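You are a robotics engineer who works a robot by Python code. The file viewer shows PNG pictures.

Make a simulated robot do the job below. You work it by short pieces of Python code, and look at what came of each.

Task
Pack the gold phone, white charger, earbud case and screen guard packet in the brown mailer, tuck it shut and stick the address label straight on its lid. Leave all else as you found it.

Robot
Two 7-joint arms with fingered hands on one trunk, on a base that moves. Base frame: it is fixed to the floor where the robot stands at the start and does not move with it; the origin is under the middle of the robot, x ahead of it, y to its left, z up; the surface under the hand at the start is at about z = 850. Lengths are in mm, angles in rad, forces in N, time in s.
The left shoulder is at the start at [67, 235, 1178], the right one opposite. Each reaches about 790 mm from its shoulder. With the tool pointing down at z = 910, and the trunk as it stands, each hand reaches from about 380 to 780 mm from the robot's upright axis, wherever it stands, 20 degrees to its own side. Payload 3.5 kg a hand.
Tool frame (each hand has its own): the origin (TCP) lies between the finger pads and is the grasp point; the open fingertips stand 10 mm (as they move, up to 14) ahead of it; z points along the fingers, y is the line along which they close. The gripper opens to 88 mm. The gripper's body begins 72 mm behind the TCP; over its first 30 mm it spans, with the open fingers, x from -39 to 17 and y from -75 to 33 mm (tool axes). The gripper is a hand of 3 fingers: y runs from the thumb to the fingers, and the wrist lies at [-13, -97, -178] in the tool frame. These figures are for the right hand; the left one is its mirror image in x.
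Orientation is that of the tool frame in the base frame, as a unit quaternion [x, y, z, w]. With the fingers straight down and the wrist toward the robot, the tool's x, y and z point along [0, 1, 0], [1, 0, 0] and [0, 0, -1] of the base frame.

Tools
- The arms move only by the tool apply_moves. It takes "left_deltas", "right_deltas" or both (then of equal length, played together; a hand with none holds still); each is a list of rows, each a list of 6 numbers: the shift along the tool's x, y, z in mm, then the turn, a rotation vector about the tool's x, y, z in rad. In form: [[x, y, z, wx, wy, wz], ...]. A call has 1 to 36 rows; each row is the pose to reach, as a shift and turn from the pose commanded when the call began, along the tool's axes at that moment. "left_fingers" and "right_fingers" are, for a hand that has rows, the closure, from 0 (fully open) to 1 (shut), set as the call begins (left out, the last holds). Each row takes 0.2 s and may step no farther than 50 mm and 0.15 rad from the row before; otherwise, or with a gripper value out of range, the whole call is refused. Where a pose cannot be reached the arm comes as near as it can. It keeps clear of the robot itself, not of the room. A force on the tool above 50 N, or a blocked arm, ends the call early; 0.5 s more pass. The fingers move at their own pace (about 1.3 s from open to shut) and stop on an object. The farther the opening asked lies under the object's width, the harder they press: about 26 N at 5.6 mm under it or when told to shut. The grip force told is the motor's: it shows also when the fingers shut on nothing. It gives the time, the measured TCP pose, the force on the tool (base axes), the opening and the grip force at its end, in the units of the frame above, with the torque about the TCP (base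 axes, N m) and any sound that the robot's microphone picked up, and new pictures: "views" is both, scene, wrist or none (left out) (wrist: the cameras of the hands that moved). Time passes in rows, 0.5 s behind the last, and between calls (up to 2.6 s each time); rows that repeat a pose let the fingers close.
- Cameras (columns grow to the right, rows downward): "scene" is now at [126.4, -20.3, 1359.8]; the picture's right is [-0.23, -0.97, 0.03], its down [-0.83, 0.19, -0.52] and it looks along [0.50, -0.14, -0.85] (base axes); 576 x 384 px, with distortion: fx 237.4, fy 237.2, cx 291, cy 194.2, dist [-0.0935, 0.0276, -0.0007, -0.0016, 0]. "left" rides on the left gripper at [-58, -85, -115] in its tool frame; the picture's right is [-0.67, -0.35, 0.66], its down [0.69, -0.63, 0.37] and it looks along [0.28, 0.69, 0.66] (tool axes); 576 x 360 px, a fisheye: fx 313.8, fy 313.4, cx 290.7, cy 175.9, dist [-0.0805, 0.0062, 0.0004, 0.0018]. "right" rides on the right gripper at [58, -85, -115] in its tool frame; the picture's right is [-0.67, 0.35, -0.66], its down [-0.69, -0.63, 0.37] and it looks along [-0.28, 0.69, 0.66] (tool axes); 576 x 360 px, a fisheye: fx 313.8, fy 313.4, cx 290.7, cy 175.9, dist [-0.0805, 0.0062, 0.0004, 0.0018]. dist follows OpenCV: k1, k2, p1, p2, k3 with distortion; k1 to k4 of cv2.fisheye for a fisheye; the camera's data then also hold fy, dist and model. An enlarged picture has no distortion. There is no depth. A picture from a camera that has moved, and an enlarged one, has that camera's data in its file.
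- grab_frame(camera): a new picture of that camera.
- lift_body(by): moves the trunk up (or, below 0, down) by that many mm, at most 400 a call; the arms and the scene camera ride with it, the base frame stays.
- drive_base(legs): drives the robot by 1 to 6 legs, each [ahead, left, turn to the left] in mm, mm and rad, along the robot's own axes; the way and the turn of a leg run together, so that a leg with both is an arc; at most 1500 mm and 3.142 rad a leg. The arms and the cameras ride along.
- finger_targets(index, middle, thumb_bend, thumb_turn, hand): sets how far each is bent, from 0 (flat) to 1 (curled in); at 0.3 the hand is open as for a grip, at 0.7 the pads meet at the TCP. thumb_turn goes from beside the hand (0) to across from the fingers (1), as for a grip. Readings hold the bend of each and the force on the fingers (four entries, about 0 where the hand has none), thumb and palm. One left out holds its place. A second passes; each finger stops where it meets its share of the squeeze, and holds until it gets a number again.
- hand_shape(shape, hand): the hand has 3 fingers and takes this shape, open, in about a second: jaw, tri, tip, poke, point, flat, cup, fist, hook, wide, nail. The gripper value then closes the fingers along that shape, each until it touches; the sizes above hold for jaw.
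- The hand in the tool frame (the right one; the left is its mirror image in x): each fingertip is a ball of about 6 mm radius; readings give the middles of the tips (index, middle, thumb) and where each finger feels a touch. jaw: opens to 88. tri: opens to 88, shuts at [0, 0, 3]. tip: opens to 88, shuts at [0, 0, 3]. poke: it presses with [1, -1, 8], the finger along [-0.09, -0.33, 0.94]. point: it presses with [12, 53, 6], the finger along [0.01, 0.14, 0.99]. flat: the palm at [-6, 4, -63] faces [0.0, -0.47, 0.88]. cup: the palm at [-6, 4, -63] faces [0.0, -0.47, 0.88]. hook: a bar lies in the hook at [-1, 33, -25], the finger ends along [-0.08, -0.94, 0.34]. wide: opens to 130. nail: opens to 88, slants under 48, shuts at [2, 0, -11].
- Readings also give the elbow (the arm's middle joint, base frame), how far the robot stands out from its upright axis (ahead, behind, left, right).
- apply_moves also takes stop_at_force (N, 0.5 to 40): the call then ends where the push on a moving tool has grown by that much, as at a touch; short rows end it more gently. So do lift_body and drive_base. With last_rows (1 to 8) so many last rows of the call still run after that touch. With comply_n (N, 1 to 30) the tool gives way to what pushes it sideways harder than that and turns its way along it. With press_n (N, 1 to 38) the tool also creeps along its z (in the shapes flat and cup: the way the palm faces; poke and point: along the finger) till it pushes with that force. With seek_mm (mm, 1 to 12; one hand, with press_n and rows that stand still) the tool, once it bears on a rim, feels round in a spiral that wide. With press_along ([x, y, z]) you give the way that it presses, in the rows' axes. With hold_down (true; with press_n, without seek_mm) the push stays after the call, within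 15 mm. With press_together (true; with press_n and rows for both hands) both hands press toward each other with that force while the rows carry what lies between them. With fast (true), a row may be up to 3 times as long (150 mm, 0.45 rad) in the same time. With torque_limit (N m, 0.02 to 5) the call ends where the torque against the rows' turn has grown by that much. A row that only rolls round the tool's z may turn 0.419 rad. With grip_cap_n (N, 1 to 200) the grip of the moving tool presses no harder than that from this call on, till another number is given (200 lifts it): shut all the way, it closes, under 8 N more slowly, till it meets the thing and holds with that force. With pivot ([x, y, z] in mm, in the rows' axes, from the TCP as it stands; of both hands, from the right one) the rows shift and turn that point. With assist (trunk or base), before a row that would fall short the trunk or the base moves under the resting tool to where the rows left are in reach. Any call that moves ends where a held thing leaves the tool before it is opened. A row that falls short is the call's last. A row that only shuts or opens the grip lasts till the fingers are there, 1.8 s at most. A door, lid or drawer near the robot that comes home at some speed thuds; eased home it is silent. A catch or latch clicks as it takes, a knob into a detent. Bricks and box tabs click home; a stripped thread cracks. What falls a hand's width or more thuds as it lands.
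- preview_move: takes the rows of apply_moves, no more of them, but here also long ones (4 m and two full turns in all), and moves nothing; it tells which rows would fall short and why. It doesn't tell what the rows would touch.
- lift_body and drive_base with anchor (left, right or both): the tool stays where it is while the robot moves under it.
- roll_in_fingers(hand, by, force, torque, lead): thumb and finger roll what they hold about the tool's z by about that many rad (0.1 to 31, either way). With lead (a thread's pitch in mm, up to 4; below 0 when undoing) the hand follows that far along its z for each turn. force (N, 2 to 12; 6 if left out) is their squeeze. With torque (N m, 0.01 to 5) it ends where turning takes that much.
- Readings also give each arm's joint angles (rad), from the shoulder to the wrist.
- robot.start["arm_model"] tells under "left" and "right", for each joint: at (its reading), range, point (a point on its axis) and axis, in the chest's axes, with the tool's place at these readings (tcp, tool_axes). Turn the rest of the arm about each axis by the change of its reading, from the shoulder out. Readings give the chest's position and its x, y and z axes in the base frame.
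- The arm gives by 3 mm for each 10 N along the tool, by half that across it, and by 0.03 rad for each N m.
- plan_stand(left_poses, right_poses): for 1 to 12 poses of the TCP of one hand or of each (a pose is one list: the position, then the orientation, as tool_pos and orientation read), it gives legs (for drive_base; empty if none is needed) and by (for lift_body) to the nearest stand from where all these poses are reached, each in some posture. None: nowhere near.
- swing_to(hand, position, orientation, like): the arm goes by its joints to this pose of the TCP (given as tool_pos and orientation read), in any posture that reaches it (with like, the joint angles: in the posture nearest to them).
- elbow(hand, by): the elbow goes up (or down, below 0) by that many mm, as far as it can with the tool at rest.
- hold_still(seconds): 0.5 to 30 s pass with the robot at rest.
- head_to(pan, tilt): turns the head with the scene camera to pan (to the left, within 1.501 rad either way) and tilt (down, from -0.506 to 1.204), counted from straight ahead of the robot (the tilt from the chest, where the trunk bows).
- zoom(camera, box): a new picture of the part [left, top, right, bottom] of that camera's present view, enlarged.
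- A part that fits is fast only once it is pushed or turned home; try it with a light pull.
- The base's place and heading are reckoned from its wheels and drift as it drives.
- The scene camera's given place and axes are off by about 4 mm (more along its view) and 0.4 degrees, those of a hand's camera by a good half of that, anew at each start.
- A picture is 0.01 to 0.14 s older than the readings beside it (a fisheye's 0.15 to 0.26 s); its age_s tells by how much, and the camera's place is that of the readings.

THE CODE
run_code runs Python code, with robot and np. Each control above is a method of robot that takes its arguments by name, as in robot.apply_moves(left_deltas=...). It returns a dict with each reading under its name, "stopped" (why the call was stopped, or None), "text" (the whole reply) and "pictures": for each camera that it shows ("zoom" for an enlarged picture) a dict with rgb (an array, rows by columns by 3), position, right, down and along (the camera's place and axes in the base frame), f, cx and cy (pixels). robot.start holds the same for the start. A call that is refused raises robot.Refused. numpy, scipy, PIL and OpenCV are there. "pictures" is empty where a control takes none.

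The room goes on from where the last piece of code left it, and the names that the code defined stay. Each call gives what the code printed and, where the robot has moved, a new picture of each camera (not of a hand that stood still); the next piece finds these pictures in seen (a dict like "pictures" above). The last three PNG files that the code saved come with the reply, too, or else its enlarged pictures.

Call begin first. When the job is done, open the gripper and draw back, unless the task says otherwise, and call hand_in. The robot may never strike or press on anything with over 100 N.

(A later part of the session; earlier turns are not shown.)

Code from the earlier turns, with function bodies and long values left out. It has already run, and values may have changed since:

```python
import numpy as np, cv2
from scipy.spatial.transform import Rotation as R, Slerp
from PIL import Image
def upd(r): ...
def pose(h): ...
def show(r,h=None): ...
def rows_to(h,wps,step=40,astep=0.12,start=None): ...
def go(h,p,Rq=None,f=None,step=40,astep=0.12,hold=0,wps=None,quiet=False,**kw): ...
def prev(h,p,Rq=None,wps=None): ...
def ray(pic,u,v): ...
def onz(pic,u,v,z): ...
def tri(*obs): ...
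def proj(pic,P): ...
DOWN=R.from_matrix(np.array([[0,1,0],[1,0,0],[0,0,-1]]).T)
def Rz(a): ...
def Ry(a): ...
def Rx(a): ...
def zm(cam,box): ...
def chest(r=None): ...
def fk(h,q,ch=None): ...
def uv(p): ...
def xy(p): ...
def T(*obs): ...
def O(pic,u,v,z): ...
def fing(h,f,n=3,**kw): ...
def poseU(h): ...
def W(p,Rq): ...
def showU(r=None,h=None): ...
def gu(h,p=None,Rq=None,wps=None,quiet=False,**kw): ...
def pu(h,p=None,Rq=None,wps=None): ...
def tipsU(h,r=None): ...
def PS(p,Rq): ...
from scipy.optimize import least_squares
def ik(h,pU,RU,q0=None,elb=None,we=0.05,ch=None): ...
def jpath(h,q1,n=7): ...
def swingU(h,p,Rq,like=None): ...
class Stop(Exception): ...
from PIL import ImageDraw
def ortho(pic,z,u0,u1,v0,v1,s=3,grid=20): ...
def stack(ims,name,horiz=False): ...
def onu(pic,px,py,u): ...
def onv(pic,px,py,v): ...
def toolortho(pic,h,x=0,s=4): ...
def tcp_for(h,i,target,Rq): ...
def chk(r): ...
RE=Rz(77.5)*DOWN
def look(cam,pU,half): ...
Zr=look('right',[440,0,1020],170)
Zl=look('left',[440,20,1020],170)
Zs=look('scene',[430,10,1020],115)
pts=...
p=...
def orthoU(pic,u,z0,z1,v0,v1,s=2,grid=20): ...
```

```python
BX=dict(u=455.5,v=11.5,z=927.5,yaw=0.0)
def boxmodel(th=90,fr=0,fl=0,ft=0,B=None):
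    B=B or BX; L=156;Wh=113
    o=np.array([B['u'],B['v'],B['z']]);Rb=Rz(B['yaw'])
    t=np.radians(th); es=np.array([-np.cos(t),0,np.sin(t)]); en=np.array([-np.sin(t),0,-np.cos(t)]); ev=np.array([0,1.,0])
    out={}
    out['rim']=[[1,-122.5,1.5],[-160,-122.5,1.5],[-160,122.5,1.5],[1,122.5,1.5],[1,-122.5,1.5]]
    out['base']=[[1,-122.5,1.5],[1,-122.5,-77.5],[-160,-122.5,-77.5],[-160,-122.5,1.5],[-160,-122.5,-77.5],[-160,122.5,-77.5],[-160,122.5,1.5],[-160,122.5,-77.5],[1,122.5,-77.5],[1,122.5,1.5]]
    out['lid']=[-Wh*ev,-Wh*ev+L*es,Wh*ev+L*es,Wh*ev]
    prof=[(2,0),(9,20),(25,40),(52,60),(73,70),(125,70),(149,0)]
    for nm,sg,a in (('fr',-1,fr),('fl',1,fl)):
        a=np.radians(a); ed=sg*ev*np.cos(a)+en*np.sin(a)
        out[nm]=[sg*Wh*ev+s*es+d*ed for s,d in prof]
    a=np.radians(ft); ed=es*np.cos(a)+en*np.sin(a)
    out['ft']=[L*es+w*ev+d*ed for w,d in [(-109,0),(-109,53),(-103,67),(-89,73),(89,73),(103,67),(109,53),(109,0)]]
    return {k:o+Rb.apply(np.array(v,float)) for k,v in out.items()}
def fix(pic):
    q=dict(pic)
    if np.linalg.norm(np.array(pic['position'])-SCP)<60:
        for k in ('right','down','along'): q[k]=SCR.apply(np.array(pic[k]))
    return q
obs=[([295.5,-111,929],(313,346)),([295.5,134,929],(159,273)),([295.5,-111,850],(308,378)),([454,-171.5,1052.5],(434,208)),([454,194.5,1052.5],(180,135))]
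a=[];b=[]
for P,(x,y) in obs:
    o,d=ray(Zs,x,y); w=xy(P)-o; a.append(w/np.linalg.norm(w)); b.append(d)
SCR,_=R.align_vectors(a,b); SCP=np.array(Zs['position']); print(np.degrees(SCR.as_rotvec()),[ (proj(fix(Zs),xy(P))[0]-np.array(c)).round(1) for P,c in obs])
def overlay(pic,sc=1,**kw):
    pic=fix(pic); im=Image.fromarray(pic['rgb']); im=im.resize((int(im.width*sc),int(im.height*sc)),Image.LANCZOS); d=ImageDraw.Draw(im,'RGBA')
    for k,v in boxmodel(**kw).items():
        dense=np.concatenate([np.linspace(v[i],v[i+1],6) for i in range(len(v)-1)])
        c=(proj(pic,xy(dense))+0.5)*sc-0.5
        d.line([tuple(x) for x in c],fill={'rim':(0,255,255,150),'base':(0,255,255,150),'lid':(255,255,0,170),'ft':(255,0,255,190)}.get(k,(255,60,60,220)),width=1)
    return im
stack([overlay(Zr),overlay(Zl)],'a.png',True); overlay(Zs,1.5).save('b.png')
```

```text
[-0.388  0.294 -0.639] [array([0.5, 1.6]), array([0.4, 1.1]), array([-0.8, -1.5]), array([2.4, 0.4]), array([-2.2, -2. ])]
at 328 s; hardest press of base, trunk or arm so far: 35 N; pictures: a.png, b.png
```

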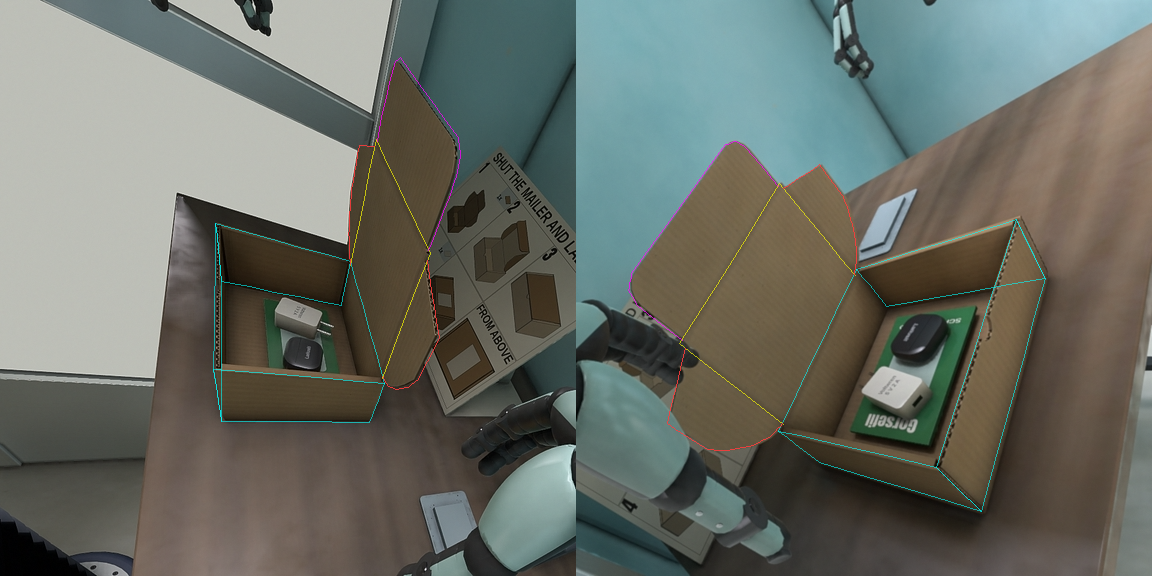

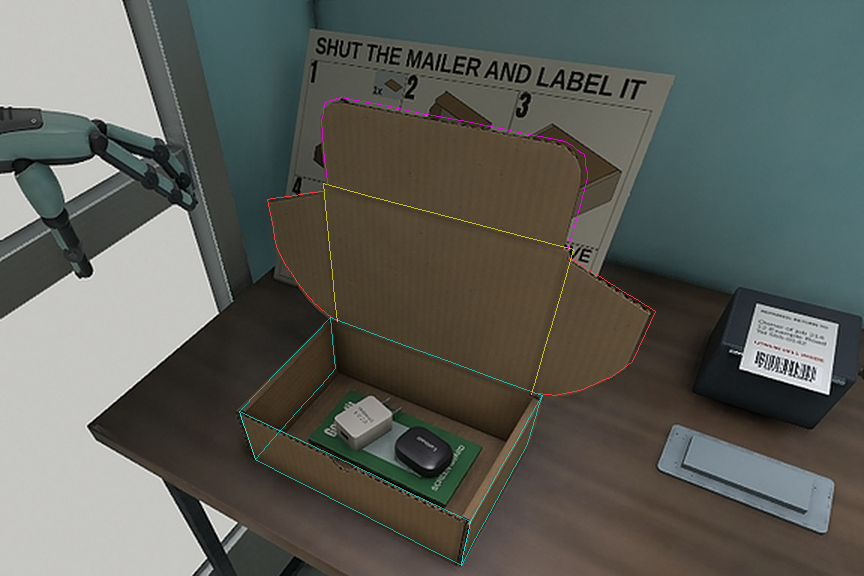

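```python
def flap_pt(sg,phi,r=56,s=93,th=90,off=7.5):
    t=np.radians(th); es=np.array([-np.cos(t),0,np.sin(t)]); en=np.array([-np.sin(t),0,-np.cos(t)]); ev=np.array([0,1.,0])
    a=np.radians(phi); ed=sg*ev*np.cos(a)+en*np.sin(a); n=-sg*ev*np.sin(a)+en*np.cos(a)
    return np.array([BX['u'],BX['v'],BX['z']])+Rz(BX['yaw']).apply(sg*113*ev+s*es+r*ed-off*n)
RF=Rz(10)*DOWN
chk(gu('right',[440,-260,1040],RF,step=25,f=0.42,hold=2))
st=flap_pt(-1,0)+[8,0,0]
w=[(tcp_for('right',0,st+[0,-50,0],RF),RF),(tcp_for('right',0,st,RF),RF)]+[(tcp_for('right',0,flap_pt(-1,a),RF),RF) for a in range(0,131,10)]
pu('right',wps=w)
r=chk(gu('right',wps=w[:2],step=8,stop_at_force=3))
for a in (15,30,45):
    r=chk(gu('right',tcp_for('right',0,flap_pt(-1,a),RF),RF,step=5,stop_at_force=6,hold=2))
def view(th=90,fr=0,fl=0,ft=0,cams=('left','scene'),c=[420,10,1000]):
    global VW
    VW={k:look(k,c,{'scene':105}.get(k,165)) for k in cams}
    ov(th,fr,fl,ft)
def ov(th=90,fr=0,fl=0,ft=0):
    stack([overlay(p,1.25 if k=='scene' else 1,th=th,fr=fr,fl=fl,ft=ft) for k,p in VW.items()],'a.png',True)
view(90,45)
```

```text
right uv [ 441.7 -259.2 1040.3] z [ 0.  0. -1.] y [0.99 0.17 0.  ] F [-0.3 -0.5  0. ] w 51.5 gf 0.0 ff [0.0, 0.1, 0.0, 0.1, 0.0, 0.0] elb [ 316. -577. 1199.]
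  stopped: None {'left_mean force': [0.2, -0.06, -0.35], 'right_mean force': [0.0, 0.05, 0.16], "right joints allow a turn about the tool's z of": [1.571, -2.094]}
every row is in reach
right fingertips at the last pose, as now bent (base frame): [[415.0, 7.0, 1022.0], [420.0, -6.0, 1022.0], [358.0, -20.0, 1022.0]]
right uv [ 441.1 -169.5 1024.7] z [ 0.  0. -1.] y [0.99 0.17 0.  ] F [ 0.1 -0.  -0.9] w 51.8 gf 0.1 ff [0.0, 0.1, 0.0, 0.1, 0.1, 0.1] elb [ 344. -487. 1192.]
  stopped: None {"right joints allow a turn about the tool's z of": [1.396, -2.443]}
right uv [ 420.6 -167.2 1023.5] z [-0.  0. -1.] y [ 0.99  0.17 -0.  ] F [ 1.3 -0.1 -0.6] w 52.2 gf 0.0 ff [0.8, 0.1, 0.1, 0.1, 0.0, 0.0] elb [ 343. -485. 1200.]
  stopped: None {'left_mean force': [0.05, -0.07, -0.14], 'right_mean force': [0.65, -0.36, -0.02], 'right_touch': [[6.3, 26.8, 3.8], None, None], "right joints allow a turn about the tool's z of": [1.396, -2.443]}
right uv [ 402.2 -166.4 1022.8] z [ 0. -0. -1.] y [0.98 0.18 0.  ] F [ 0.7 -0.6  0. ] w 52.1 gf 0.0 ff [0.7, 0.0, 0.0, 0.0, 0.1, 0.1] elb [ 340. -484. 1203.]
  stopped: None {'left_mean force': [-0.12, 0.4, -0.04], 'right_mean force': [0.83, -0.83, 0.02], 'right_touch': [[7.0, 26.3, 3.4], None, None], "right joints allow a turn about the tool's z of": [1.396, -2.443]}
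right uv [ 392.3 -155.5 1024. ] z [-0. -0. -1.] y [ 0.99  0.17 -0.  ] F [ 0.4 -0.2 -0.5] w 53.1 gf 0.0 ff [0.6, 0.0, 0.0, 0.1, 0.0, 0.1] elb [ 340. -471. 1209.]
  stopped: None {'left_mean force': [0.19, 0.05, -0.15], 'right_mean force': [0.49, -0.38, -0.06], 'right_touch': [[5.8, 27.1, 3.5], None, None], "right joints allow a turn about the tool's z of": [1.222, -2.443]}
at 340 s; hardest press of base, trunk or arm so far: 35 N; pictures: scene, right, a.png
```

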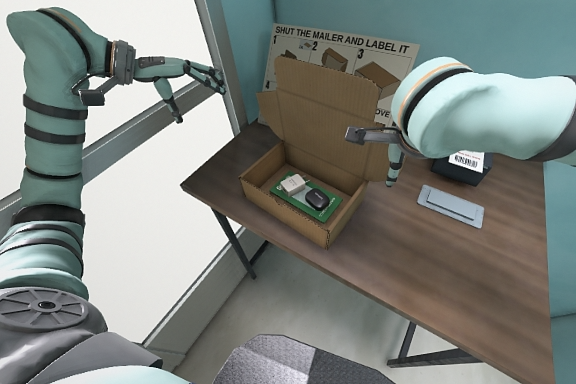

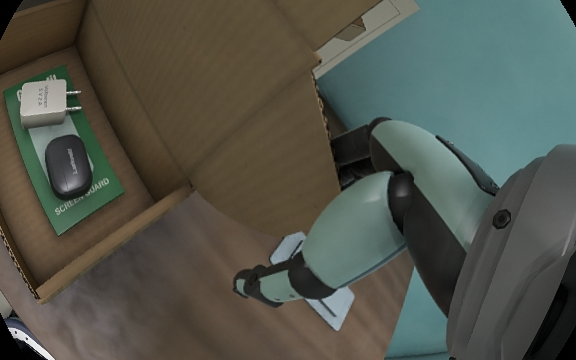

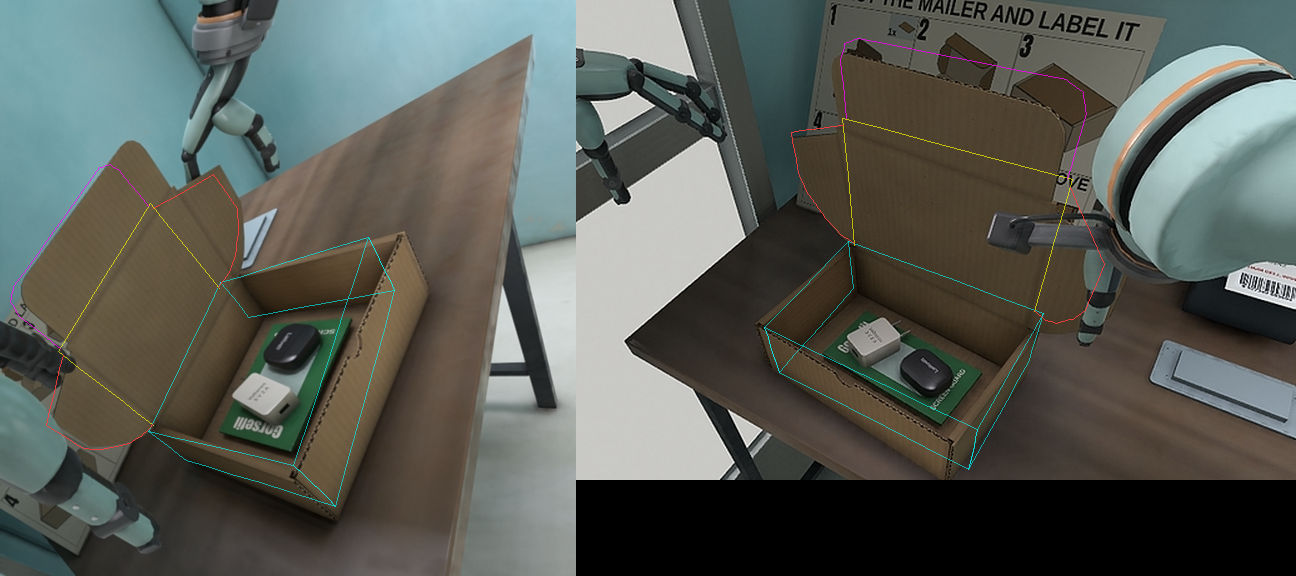

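```python
KP={'BRt':('rim',0),'FRt':('rim',1),'FLt':('rim',2),'BLt':('rim',3),'BRb':('base',1),'FRb':('base',2),'FLb':('base',5),'BLb':('base',8),
    'Rtip':('fr',5),'Rlow':('fr',4),'Ltip':('fl',5),'Llow':('fl',4),'lidR':('lid',1),'lidL':('lid',2),'tuckR':('ft',2),'tuckL':('ft',5),'tuckR3':('ft',3),'tuckL3':('ft',4)}
ANG=dict(th=90.,fr=0.,fl=0.,ft=0.)
def fit(obs,free=('u','v','yaw','th','fr','fl','ft'),setit=True):
    x0=np.array([{**BX,**ANG}[k] for k in free],float)
    def unpack(x):
        d={**BX,**ANG};d.update(dict(zip(free,x)));return {k:d[k] for k in BX},{k:d[k] for k in ANG}
    def f(x):
        B,A=unpack(x);m=boxmodel(B=B,**A);e=[]
        for pic,pts in obs:
            pic=fix(pic)
            for k,c in pts.items():
                e+=list(proj(pic,xy(m[KP[k][0]][KP[k][1]]))[0]-np.array(c))
        return np.array(e+list((x-x0)*0.01))
    s=least_squares(f,x0,loss='soft_l1',f_scale=2);B,A=unpack(s.x)
    print({k:round(float(v),1) for k,v in {**B,**A}.items()},'rms',round(float(np.sqrt(np.mean(s.fun[:-len(free)]**2))),1))
    if setit: BX.update(B);ANG.update(A)
def sc_(x,y): return ((x-576)/1.25,y/1.25)
fit([(VW['left'],dict(FRt=(405,232),FLt=(322,481),FLb=(337,520),FRb=(428,287),Rtip=(221,166),lidR=(174,187))),(VW['scene'],dict(FLt=sc_(757,324),FRt=sc_(950,442),Ltip=sc_(792,134)))],free=('u','v','yaw','th','fr'))
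ov(**ANG); Image.open('a.png').save('b.png')
p,Rq=poseU('right')
chk(gu('right',wps=[(p+[14,-3,0],Rq),(p+[22,-25,0],Rq),(p+[22,-80,10],Rq)],step=6,stop_at_force=3))
view(**ANG)
```

```text
{'u': 439.8, 'v': 7.9, 'z': 927.5, 'yaw': -5.3, 'th': 86.6, 'fr': 7.3, 'fl': 0.0, 'ft': 0.0} rms 6.7
right uv [ 413.3 -235.7 1034.1] z [-0. -0. -1.] y [ 0.99  0.17 -0.  ] F [-0.4 -0.7  0.4] w 52.7 gf 0.0 ff [0.0, 0.0, 0.0, 0.0, 0.0, 0.0] elb [ 322. -552. 1205.]
  stopped: None {"right joints allow a turn about the tool's z of": [1.396, -2.269]}
at 344 s; hardest press of base, trunk or arm so far: 35 N; pictures: scene, right, b.png, a.png
```

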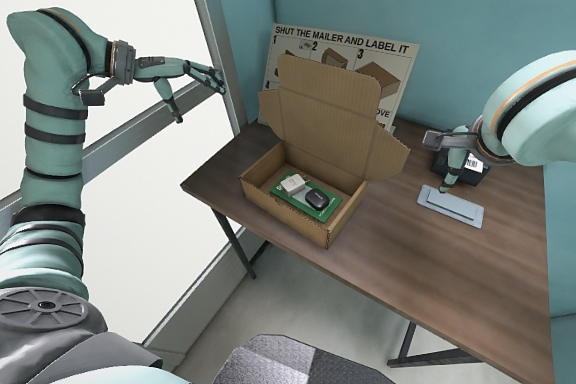

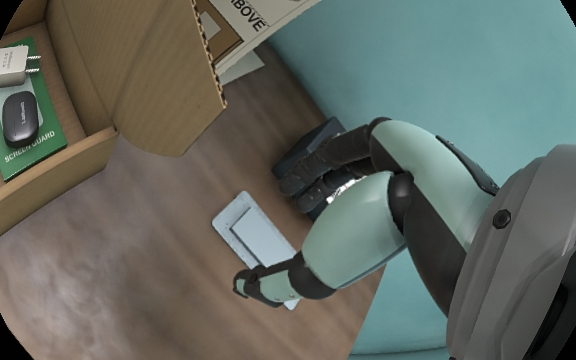

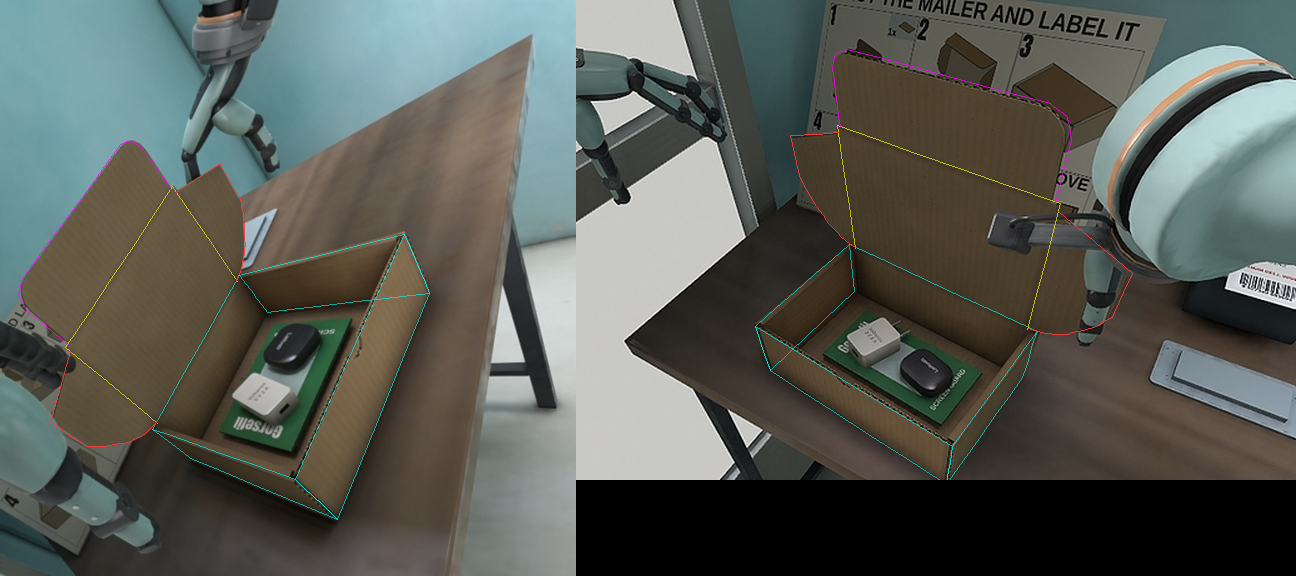

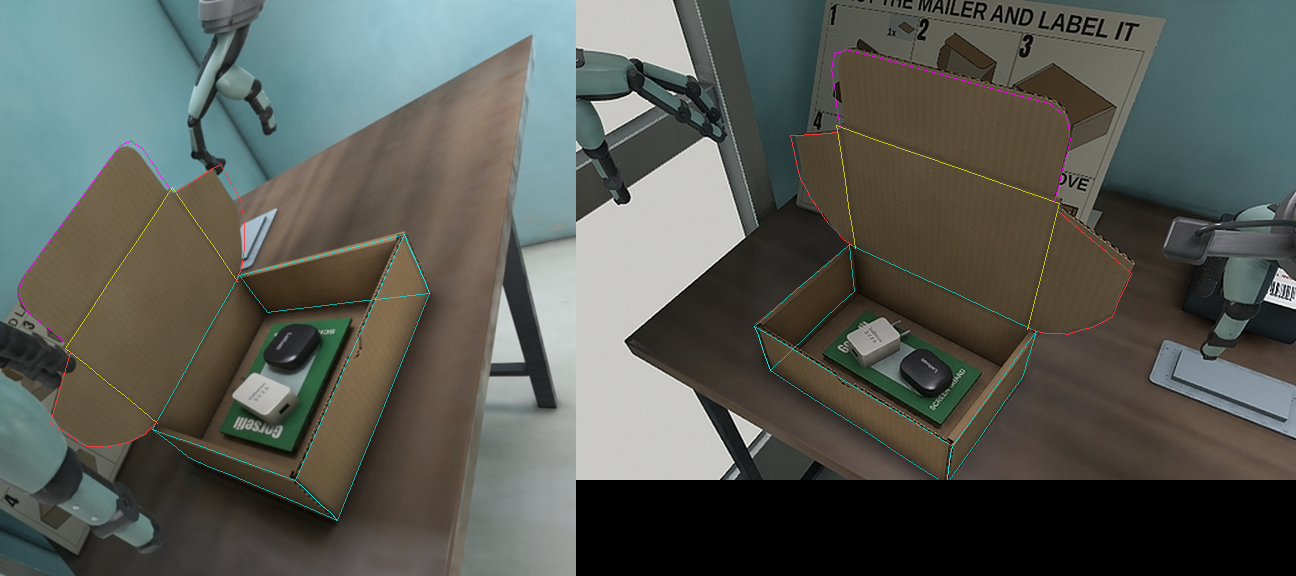

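```python
ANG.update(th=88,fr=3)
def bw(du,dv,z): 
    p=np.array([BX['u'],BX['v'],0])+Rz(BX['yaw']).apply([du,dv,0]); p[2]=z; return p
RL=Rz(-90+BX['yaw'])*DOWN
g=bw(-100,118,912); print(g)
pu('left',wps=[([320,180,1040],Rz(-70)*DOWN),(g+[0,0,70],RL),(g,RL)])
chk(gu('left',[320,180,1040],Rz(-70)*DOWN,step=15,f=0.6,stop_at_force=4))
r=chk(gu('left',g+[0,0,45],RL,step=12,stop_at_force=4,hold=2,views='both')); print(tipsU('left'))
ortho(r['pictures']['left'],929,280,440,60,220,4,10).save('b.png')
```

```text
[351.152 134.582 912.   ]
every row is in reach
left fingertips at the last pose, as now bent (base frame): [[319.0, 151.0, 911.0], [333.0, 151.0, 910.0], [314.0, 250.0, 912.0]]
left uv [ 321.2  180.5 1040.7] z [-0.  0. -1.] y [ 0.34 -0.94 -0.  ] F [-0.3 -0.5  0.7] w 34.7 gf 0.1 ff [0.1, 0.0, 0.1, 0.0, 0.0, 0.0] elb [  56.  283. 1067.]
  stopped: None {"left joints allow a turn about the tool's z of": [0.349, -2.443]}
left uv [350.9 133.2 957.1] z [ 0. -0. -1.] y [-0.09 -1.    0.  ] F [-0.4  0.7  0.5] w 34.7 gf 0.1 ff [0.0, 0.0, 0.1, 0.1, 0.1, 0.0] elb [ 100.  240. 1028.]
  stopped: None {'left_mean force': [0.14, -0.21, -0.04], 'right_mean force': [0.32, 0.13, -0.28], "left joints allow a turn about the tool's z of": [0.349, -2.793]}
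[[343.4 110.8 954.1]
 [357.4 107.9 953.4]
 [353.5 156.8 953.5]]
at 353 s; hardest press of base, trunk or arm so far: 35 N; pictures: scene, left, b.png
```

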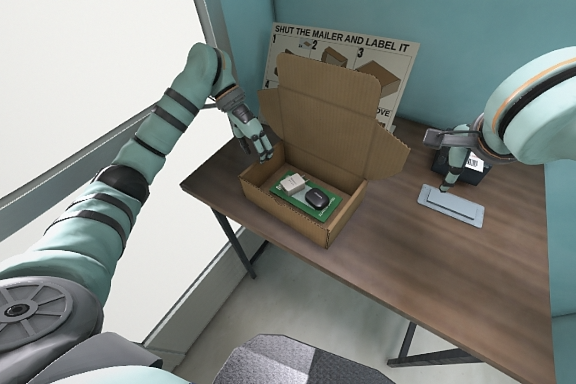

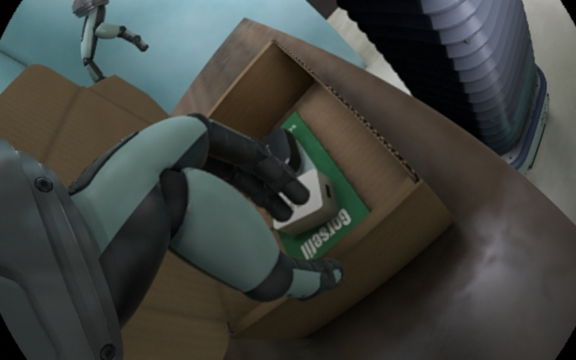

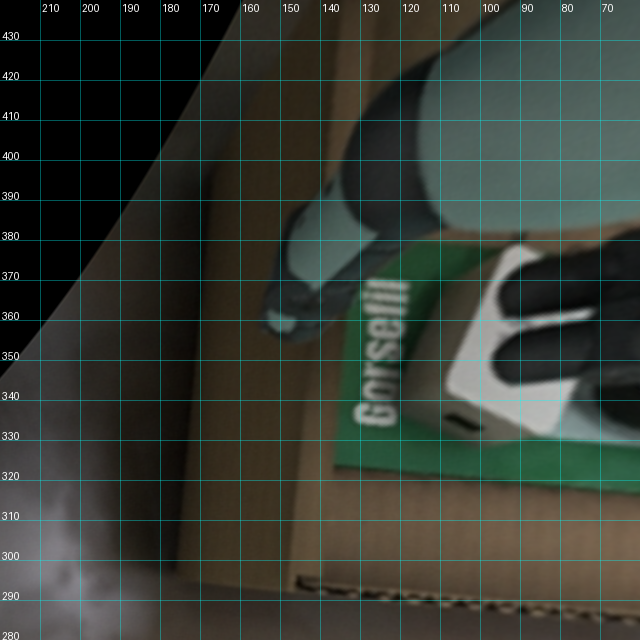

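```python
g=np.array([351,137,914.])
r=chk(gu('left',g,RL,step=6,stop_at_force=3,hold=1))
r=fing('left',1.0,5,grip_cap_n=20); showU(r,'left'); print(tipsU('left'))
r=upd(robot.apply_moves(left_deltas=[[0]*6]*6,press_n=8,hold_down=True)); showU(r,'left')
view(**ANG,cams=('right','scene'))
```

```text
left uv [353.2 136.6 913.6] z [-0. -0. -1.] y [-0.1 -1.   0. ] F [-0.   0.5 -0.8] w 34.7 gf 0.1 ff [0.0, 0.0, 0.1, 0.0, 0.0, 0.0] elb [  97.  233. 1003.]
  stopped: None {"left joints allow a turn about the tool's z of": [0.524, -2.443]}
left uv [353.1 136.6 913.5] z [-0. -0. -1.] y [-0.1 -1.   0. ] F [-0.7  0.1 -0.9] w 5.0 gf 20.4 ff [12.9, 8.7, 0.0, 0.0, 19.1, 0.0] elb [  97.  233. 1003.]
  stopped: None {'left_mean force': [-0.32, -0.46, 0.12], 'left_touch': [[-0.5, 4.2, 1.4], [7.6, 3.2, 3.4], [1.1, -5.7, 2.1]], 'right_mean force': [0.02, -0.06, 0.06], "left joints allow a turn about the tool's z of": [0.524, -2.443]}
[[351.3 129.9 911.5]
 [361.8 129.5 909.7]
 [355.4 146.1 911.7]]
left uv [350.8 137.4 911.2] z [ 0.  0. -1.] y [-0.1 -1.  -0. ] F [-0.2  1.1  8.3] w 5.3 gf 20.3 ff [12.9, 8.7, 0.1, 0.0, 21.1, 0.0] elb [ 97. 230. 998.]
  stopped: None {'left_mean force': [-0.36, 0.25, 6.6], 'left_still pressing with': 8, 'left_touch': [[-0.5, 3.1, 1.9], [7.8, 4.2, 2.8], [0.5, -6.2, 2.5]], 'right_mean force': [-0.14, 0.01, -0.15], "left joints allow a turn about the tool's z of": [0.524, -2.443]}
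at 359 s; hardest press of base, trunk or arm so far: 35 N; pictures: scene, left, a.png
```

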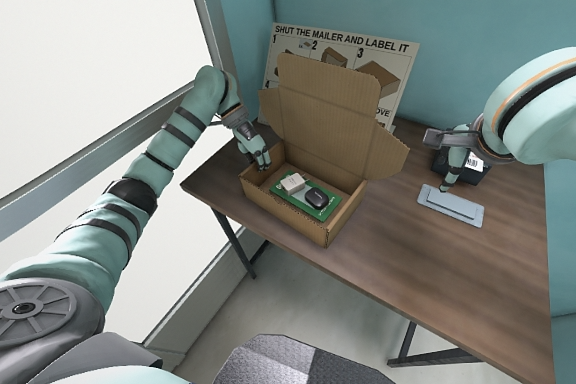

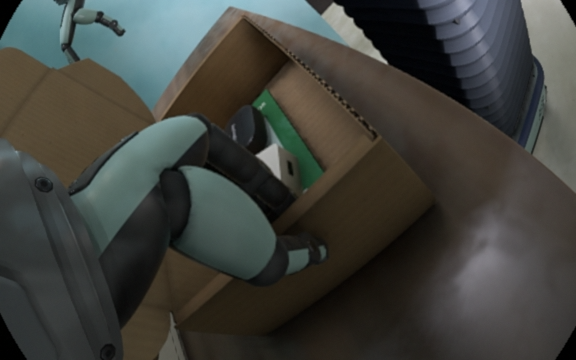

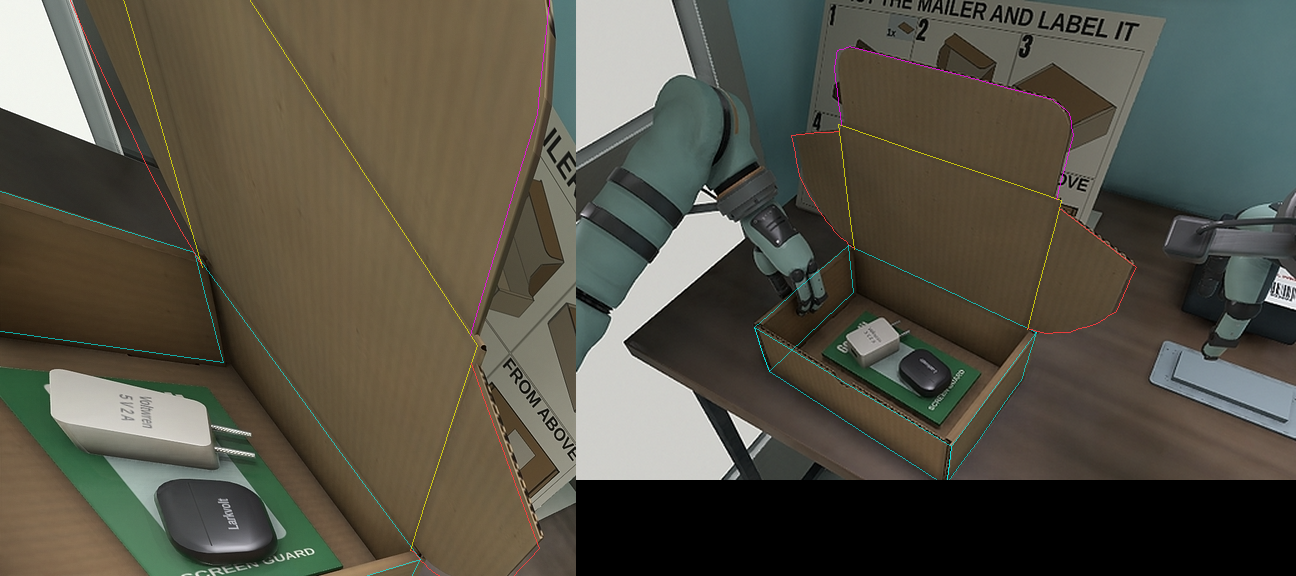

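```python
RF=Rz(8)*DOWN
st=flap_pt(-1,0,r=58,s=85,th=88)+[8,0,0]
r=chk(gu('right',wps=[(tcp_for('right',0,st+[0,-50,0],RF),RF),(tcp_for('right',0,st,RF),RF)],step=8,stop_at_force=3))
for a in (15,30,45,60):
    r=chk(gu('right',tcp_for('right',0,flap_pt(-1,a,r=58,s=85,th=88),RF),RF,step=5,stop_at_force=8,hold=2))
view(88,60,cams=('right','scene'))
```

```text
right uv [ 406.9 -173.  1017. ] z [ 0. -0. -1.] y [0.99 0.14 0.  ] F [0.1 0.4 0. ] w 52.7 gf 0.1 ff [0.1, 0.0, 0.1, 0.1, 0.0, 0.0] elb [ 341. -487. 1203.]
  stopped: None {'left_still pressing with': 8, 'left_touch': [[-5.6, 2.6, 3.3], [8.9, 2.9, 3.3], [0.8, -6.5, 1.8]], "right joints allow a turn about the tool's z of": [1.396, -2.443]}
right uv [ 382.4 -170.9 1016.1] z [ 0.  0. -1.] y [0.99 0.14 0.  ] F [ 0.9  0.4 -0.7] w 51.8 gf 0.1 ff [1.2, 0.1, 0.0, 0.0, 0.0, 0.0] elb [ 338. -479. 1207.]
  stopped: None {'left_mean force': [-0.87, 0.5, 8.24], 'left_still pressing with': 8, 'left_touch': [[-1.9, 3.4, 2.9], [9.8, 3.8, 3.7], [1.4, -6.1, 1.4]], 'right_mean force': [1.27, -0.05, -0.19], 'right_touch': [[6.9, 26.4, 3.0], None, None], "right joints allow a turn about the tool's z of": [1.222, -2.618]}
right uv [ 371.1 -167.7 1015.3] z [ 0.  0. -1.] y [0.99 0.14 0.  ] F [ 1.  -1.9  0.8] w 52.0 gf 0.0 ff [2.1, 0.0, 0.0, 0.0, 0.0, 0.1] elb [ 342. -472. 1212.]
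  stopped: None {'left_mean force': [0.8, 0.78, 7.6], 'left_still pressing with': 8, 'left_touch': [[-5.8, 2.7, 3.4], [10.0, 3.7, 4.4], [0.0, -6.9, 1.9]], 'right_mean force': [1.61, -1.76, 0.22], 'right_touch': [[7.3, 26.2, 4.7], None, None], "right joints allow a turn about the tool's z of": [1.222, -2.618]}
right uv [ 353.8 -154.9 1015.2] z [-0.01 -0.01 -1.  ] y [ 0.99  0.14 -0.01] F [ 0.8 -2.9 -0.2] w 52.3 gf 0.3 ff [2.4, 0.0, 0.0, 0.0, 0.0, 0.1] elb [ 339. -453. 1220.]
  stopped: None {'left_mean force': [-1.66, 0.29, 7.09], 'left_still pressing with': 8, 'left_touch': [[-3.1, 2.5, 3.0], [9.9, 3.8, 4.4], [1.4, -5.9, 2.6]], 'right_mean force': [1.44, -2.34, -0.12], 'right_touch': [[8.4, 27.5, 4.1], None, None], "right joints allow a turn about the tool's z of": [1.222, -2.618]}
right uv [ 344.8 -145.1 1014.1] z [-0.  0. -1.] y [ 0.99  0.14 -0.  ] F [ 0.6 -3.1 -0.4] w 52.2 gf 0.1 ff [2.7, 0.0, 0.0, 0.0, 0.1, 0.0] elb [ 337. -442. 1226.]
  stopped: None {'left_mean force': [-1.82, 1.03, 7.19], 'left_still pressing with': 8, 'left_touch': [[-3.0, 3.4, 3.2], [9.8, 3.8, 4.5], [1.6, -5.4, 2.4]], 'right_mean force': [1.16, -2.58, -0.2], 'right_touch': [[8.4, 29.8, 4.0], None, None], "right joints allow a turn about the tool's z of": [1.222, -2.618]}
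at 368 s; hardest press of base, trunk or arm so far: 35 N; pictures: scene, right, a.png
```

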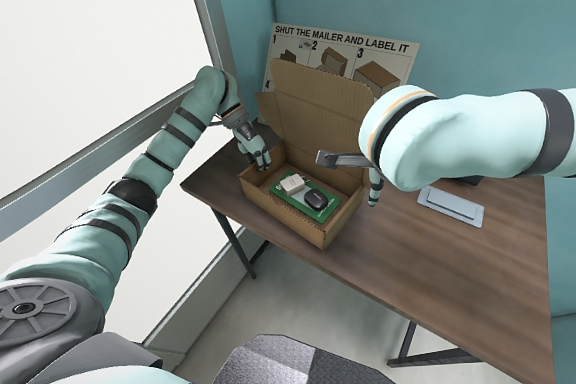

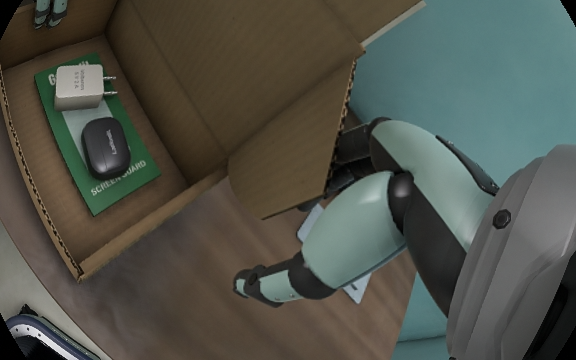

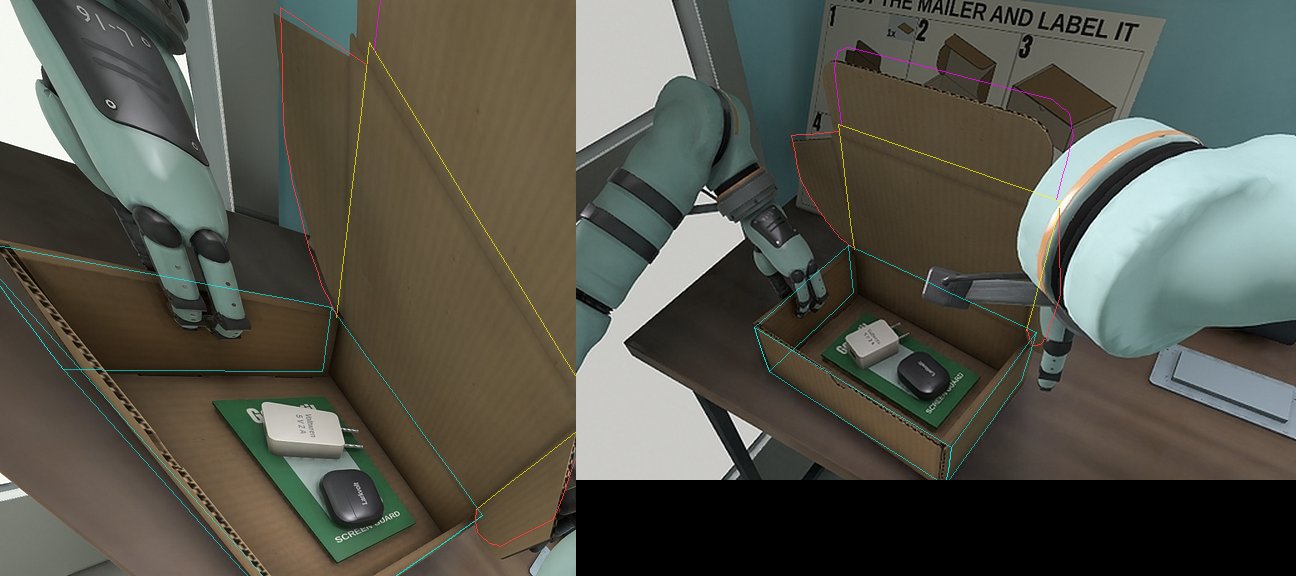

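```python
BX.update(u=437.5,v=6,yaw=-6.5)
def brief(r,h):
    print(uv(r[h+'_tool_pos']).round(0),'F',uv(r.get(h+'_mean force',r[h+'_contact_force'])).round(1),'ff',r[h+'_finger forces'],r.get(h+'_touch'),r['stopped'] or '')
for a in (75,90,105,120,135):
    r=chk(gu('right',tcp_for('right',0,flap_pt(-1,a,r=54,s=85,th=85),RF),RF,step=5,stop_at_force=8,hold=2,quiet=True)); print(a,end=' ');brief(r,'right')
view(85,135,cams=('right','scene'))
```

```text
75 [ 338. -131. 1010.] F [ 0.  -2.7  1.2] ff [2.7, 0.0, 0.1, 0.0, 0.0, 0.0] [[13.7, 32.6, -41.0], None, None] 
90 [ 331. -118. 1010.] F [ 1.3 -2.3 -0.1] ff [2.6, 0.1, 0.0, 0.1, 0.0, 0.0] [[13.3, 38.8, -33.6], None, None] 
105 [ 334. -101. 1011.] F [-0.3 -1.2  0.3] ff [1.7, 0.1, 0.1, 0.0, 0.0, 0.0] [[13.1, 41.8, -31.1], None, None] 
120 [ 340.  -90. 1012.] F [-0.4 -1.9  0.6] ff [1.6, 0.0, 0.1, 0.1, 0.0, 0.0] [[12.4, 43.5, -30.9], None, None] 
135 [ 347.  -76. 1011.] F [-0.3 -1.5  0.1] ff [1.6, 0.1, 0.0, 0.0, 0.1, 0.0] [[12.5, 43.4, -31.0], None, None]
at 375 s; hardest press of base, trunk or arm so far: 35 N; pictures: scene, right, a.png
```

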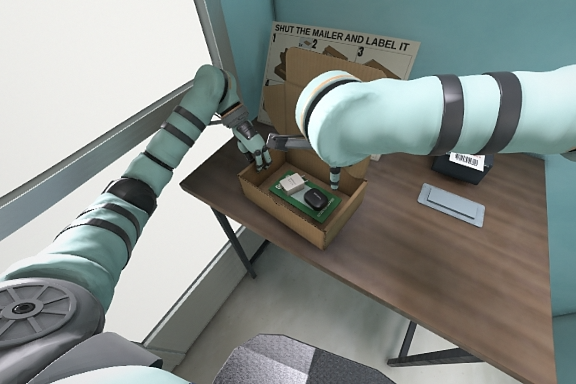

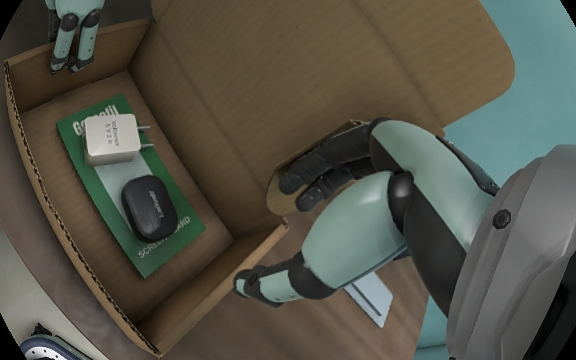

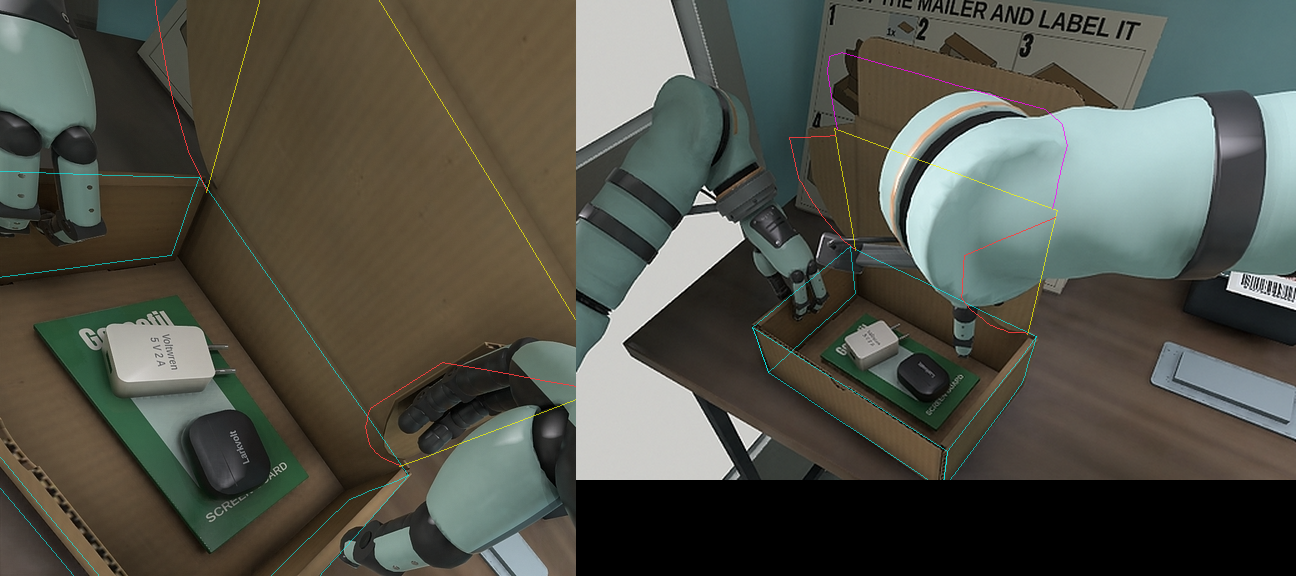

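```python
p,Rq=poseU('right')
chk(gu('right',wps=[(p+[-14,-25,0],Rq),(p+[-20,-70,0],Rq),(p+[-10,-150,20],Rq)],step=8,stop_at_force=4))
chk(gu('right',[370,-300,1060],Rz(30)*Rx(10)*DOWN,step=20))
view(98,85,cams=('right','scene'))
```

```text
right uv [ 338.5 -225.3 1029.4] z [ 0.01 -0.   -1.  ] y [0.99 0.14 0.01] F [-0.4 -0.4  0.8] w 52.2 gf 0.2 ff [0.0, 0.1, 0.0, 0.0, 0.0, 0.1] elb [ 323. -527. 1238.]
  stopped: None {'left_still pressing with': 8, 'left_touch': [[-4.2, 3.2, 2.4], [9.3, 2.9, 4.3], [-0.2, -6.3, 1.7]], "right joints allow a turn about the tool's z of": [1.396, -2.443]}
right uv [ 369.3 -301.7 1060.8] z [-0.08  0.15 -0.99] y [0.87 0.5  0.  ] F [ 0.5 -0.3  0.1] w 52.2 gf 0.1 ff [0.0, 0.1, 0.0, 0.0, 0.0, 0.1] elb [ 246. -664. 1196.]
  stopped: None {'left_still pressing with': 8, 'left_touch': [[-4.2, 2.8, 3.4], [8.4, 3.2, 4.5], [0.0, -7.6, 2.3]], "right joints allow a turn about the tool's z of": [1.92, -1.571]}
at 384 s; hardest press of base, trunk or arm so far: 35 N; pictures: scene, right, a.png
```

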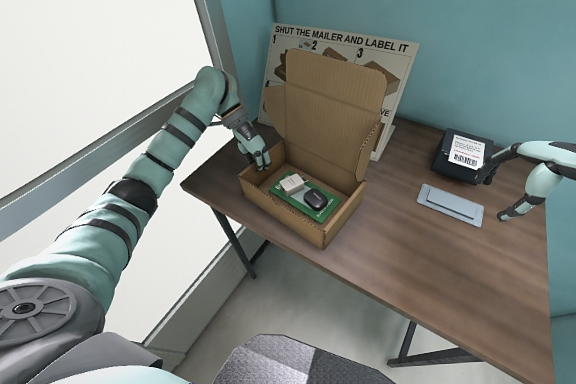

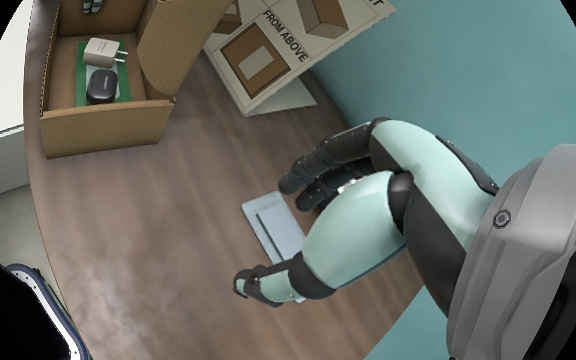

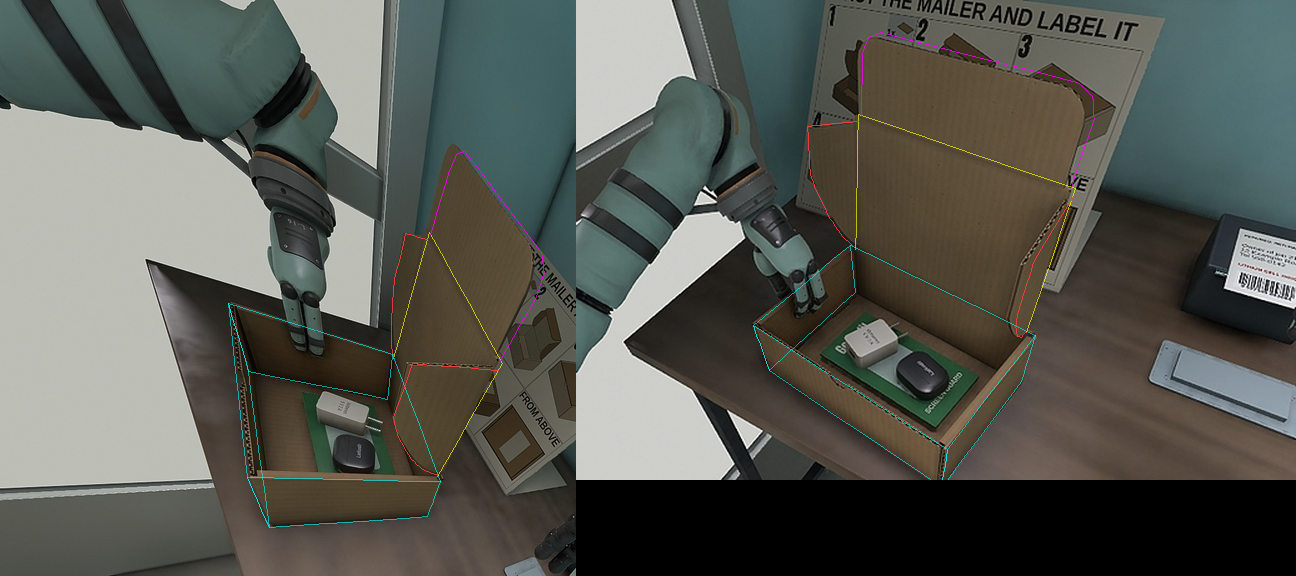

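```python
ANG.update(th=97,fr=90)
fit([(VW['right'],dict(Rtip=(407,364),FRt=(247,479),FLt=(230,303),BRt=(441,481),FRb=(269,527),Ltip=(405,234),lidR=(498,363))),(VW['scene'],dict(FLt=sc_(754,324),FRt=sc_(944,447),Ltip=sc_(808,126),Rtip=sc_(1020,267),lidR=sc_(1070,190)))],free=('u','v','yaw','th','fr','fl'))
z=look('scene',[420,-105,1000],40)
overlay(z,1.5,**ANG).save('a.png')
```

```text
{'u': 438.2, 'v': 6.4, 'z': 927.5, 'yaw': -6.8, 'th': 96.3, 'fr': 85.8, 'fl': -1.9, 'ft': 0.0} rms 1.8
at 384 s; hardest press of base, trunk or arm so far: 35 N; pictures: a.png
```

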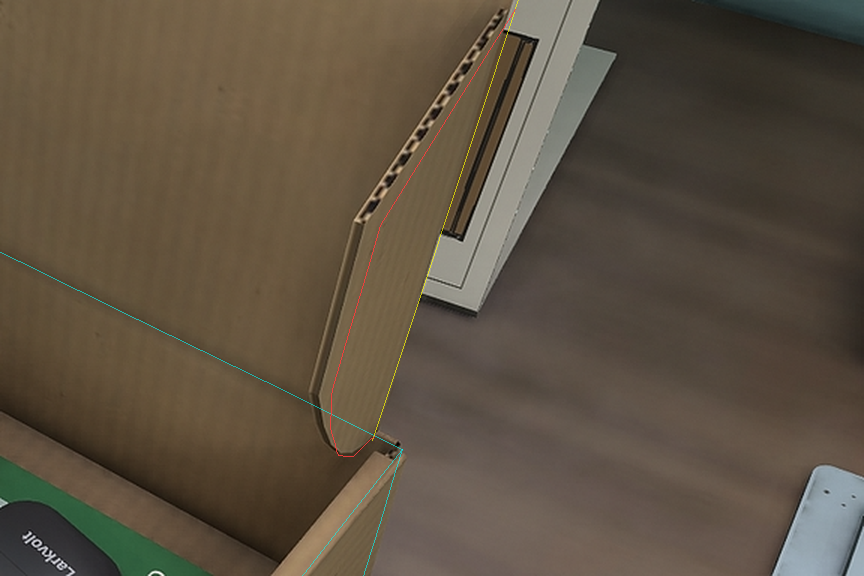

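```python
def tuck_pt(th,ft,d=56,w=0,off=0):
    t=np.radians(th); es=np.array([-np.cos(t),0,np.sin(t)]); en=np.array([-np.sin(t),0,-np.cos(t)])
    a=np.radians(ft); ed=es*np.cos(a)+en*np.sin(a); n=-es*np.sin(a)+en*np.cos(a)
    return np.array([BX['u'],BX['v'],BX['z']])+Rz(BX['yaw']).apply(156*es+d*ed-off*n+np.array([0,w,0]))
def tpose(ft,w=-45):
    th=96.3+16*(ft/108); psi=th-ft; lag=np.interp(ft,[0,10,40,108],[-10,-18,-12,12])
    Rq=Rz(BX['yaw'])*Ry(psi-90+lag)*DOWN
    return tuck_pt(th,ft,55,w)-Rq.apply([0,0,2]),Rq
p0,R0=tpose(0)
pre=[([400,-230,1185],Rz(10)*Ry(-10)*DOWN),(p0+[0,0,45],R0),(p0,R0)]
path=[tpose(a) for a in range(9,109,9)]
print(p0,path[-1][0])
pu('right',wps=pre+path)
```

```text
[ 455.754  -41.049 1139.222] [ 435.303  -38.621 1076.518]
every row is in reach
right fingertips at the last pose, as now bent (base frame): [[445.0, 54.0, 1106.0], [446.0, 39.0, 1106.0], [428.0, 48.0, 1046.0]]
at 384 s; hardest press of base, trunk or arm so far: 35 N; pictures: scene
```

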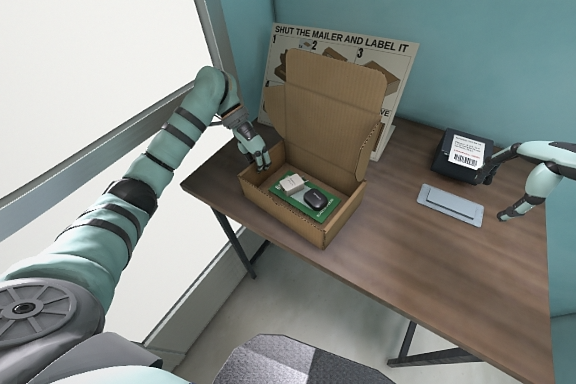

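```python
chk(gu('right',wps=[([385,-270,1150],Rz(15)*Ry(-8)*DOWN),pre[0]],step=20))
r=chk(gu('right',p0+[0,0,45],R0,step=15,f=0.55,stop_at_force=4,hold=2)); print(tipsU('right'))
r=chk(gu('right',p0,R0,step=5,stop_at_force=2.5,hold=1,views='both')); print(tipsU('right'))
overlay(r['pictures']['right'],1.5,**ANG).save('a.png')
```

```text
right uv [ 400.4 -228.2 1185.8] z [ 0.17  0.03 -0.99] y [0.97 0.17 0.17] F [0.3 0.5 0.3] w 52.2 gf 0.1 ff [0.0, 0.1, 0.1, 0.0, 0.0, 0.1] elb [ 294. -543. 1286.]
  stopped: None {'left_still pressing with': 8, 'left_touch': [[-8.2, 1.9, 3.0], [10.7, 2.6, 3.0], [0.2, -7.1, 2.5]], "right joints allow a turn about the tool's z of": [1.222, -2.094]}
right uv [ 454.9  -41.  1183.2] z [ 0.06 -0.01 -1.  ] y [ 0.99 -0.12  0.06] F [ 0.7  1.2 -0.3] w 39.4 gf 0.1 ff [0.0, 0.0, 0.0, 0.0, 0.0, 0.0] elb [ 283. -317. 1290.]
  stopped: None {'left_mean force': [-0.82, -0.65, 7.24], 'left_still pressing with': 8, 'left_touch': [[-5.0, 2.8, 2.9], [10.5, 2.5, 3.3], [0.3, -7.3, 1.5]], 'right_mean force': [-0.35, 0.14, 0.0], "right joints allow a turn about the tool's z of": [0.349, -2.094]}
[[ 481.2  -38.  1181.2]
 [ 479.7  -53.7 1181.6]
 [ 428.1  -37.8 1179.7]]
right uv [ 455.3  -41.3 1141.1] z [ 0.07 -0.01 -1.  ] y [ 0.99 -0.12  0.07] F [ 0.1  0.3 -0.6] w 39.4 gf 0.0 ff [0.0, 0.0, 0.0, 0.0, 0.0, 0.0] elb [ 296. -325. 1274.]
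  stopped: None {'left_still pressing with': 8, 'left_touch': [[-4.4, 3.4, 2.9], [9.7, 2.6, 3.1], [0.3, -7.2, 2.4]], "right joints allow a turn about the tool's z of": [0.349, -2.094]}
[[ 481.7  -38.3 1139.1]
 [ 480.2  -54.  1139.6]
 [ 428.5  -38.1 1137.5]]
at 397 s; hardest press of base, trunk or arm so far: 35 N; pictures: scene, right, a.png
```

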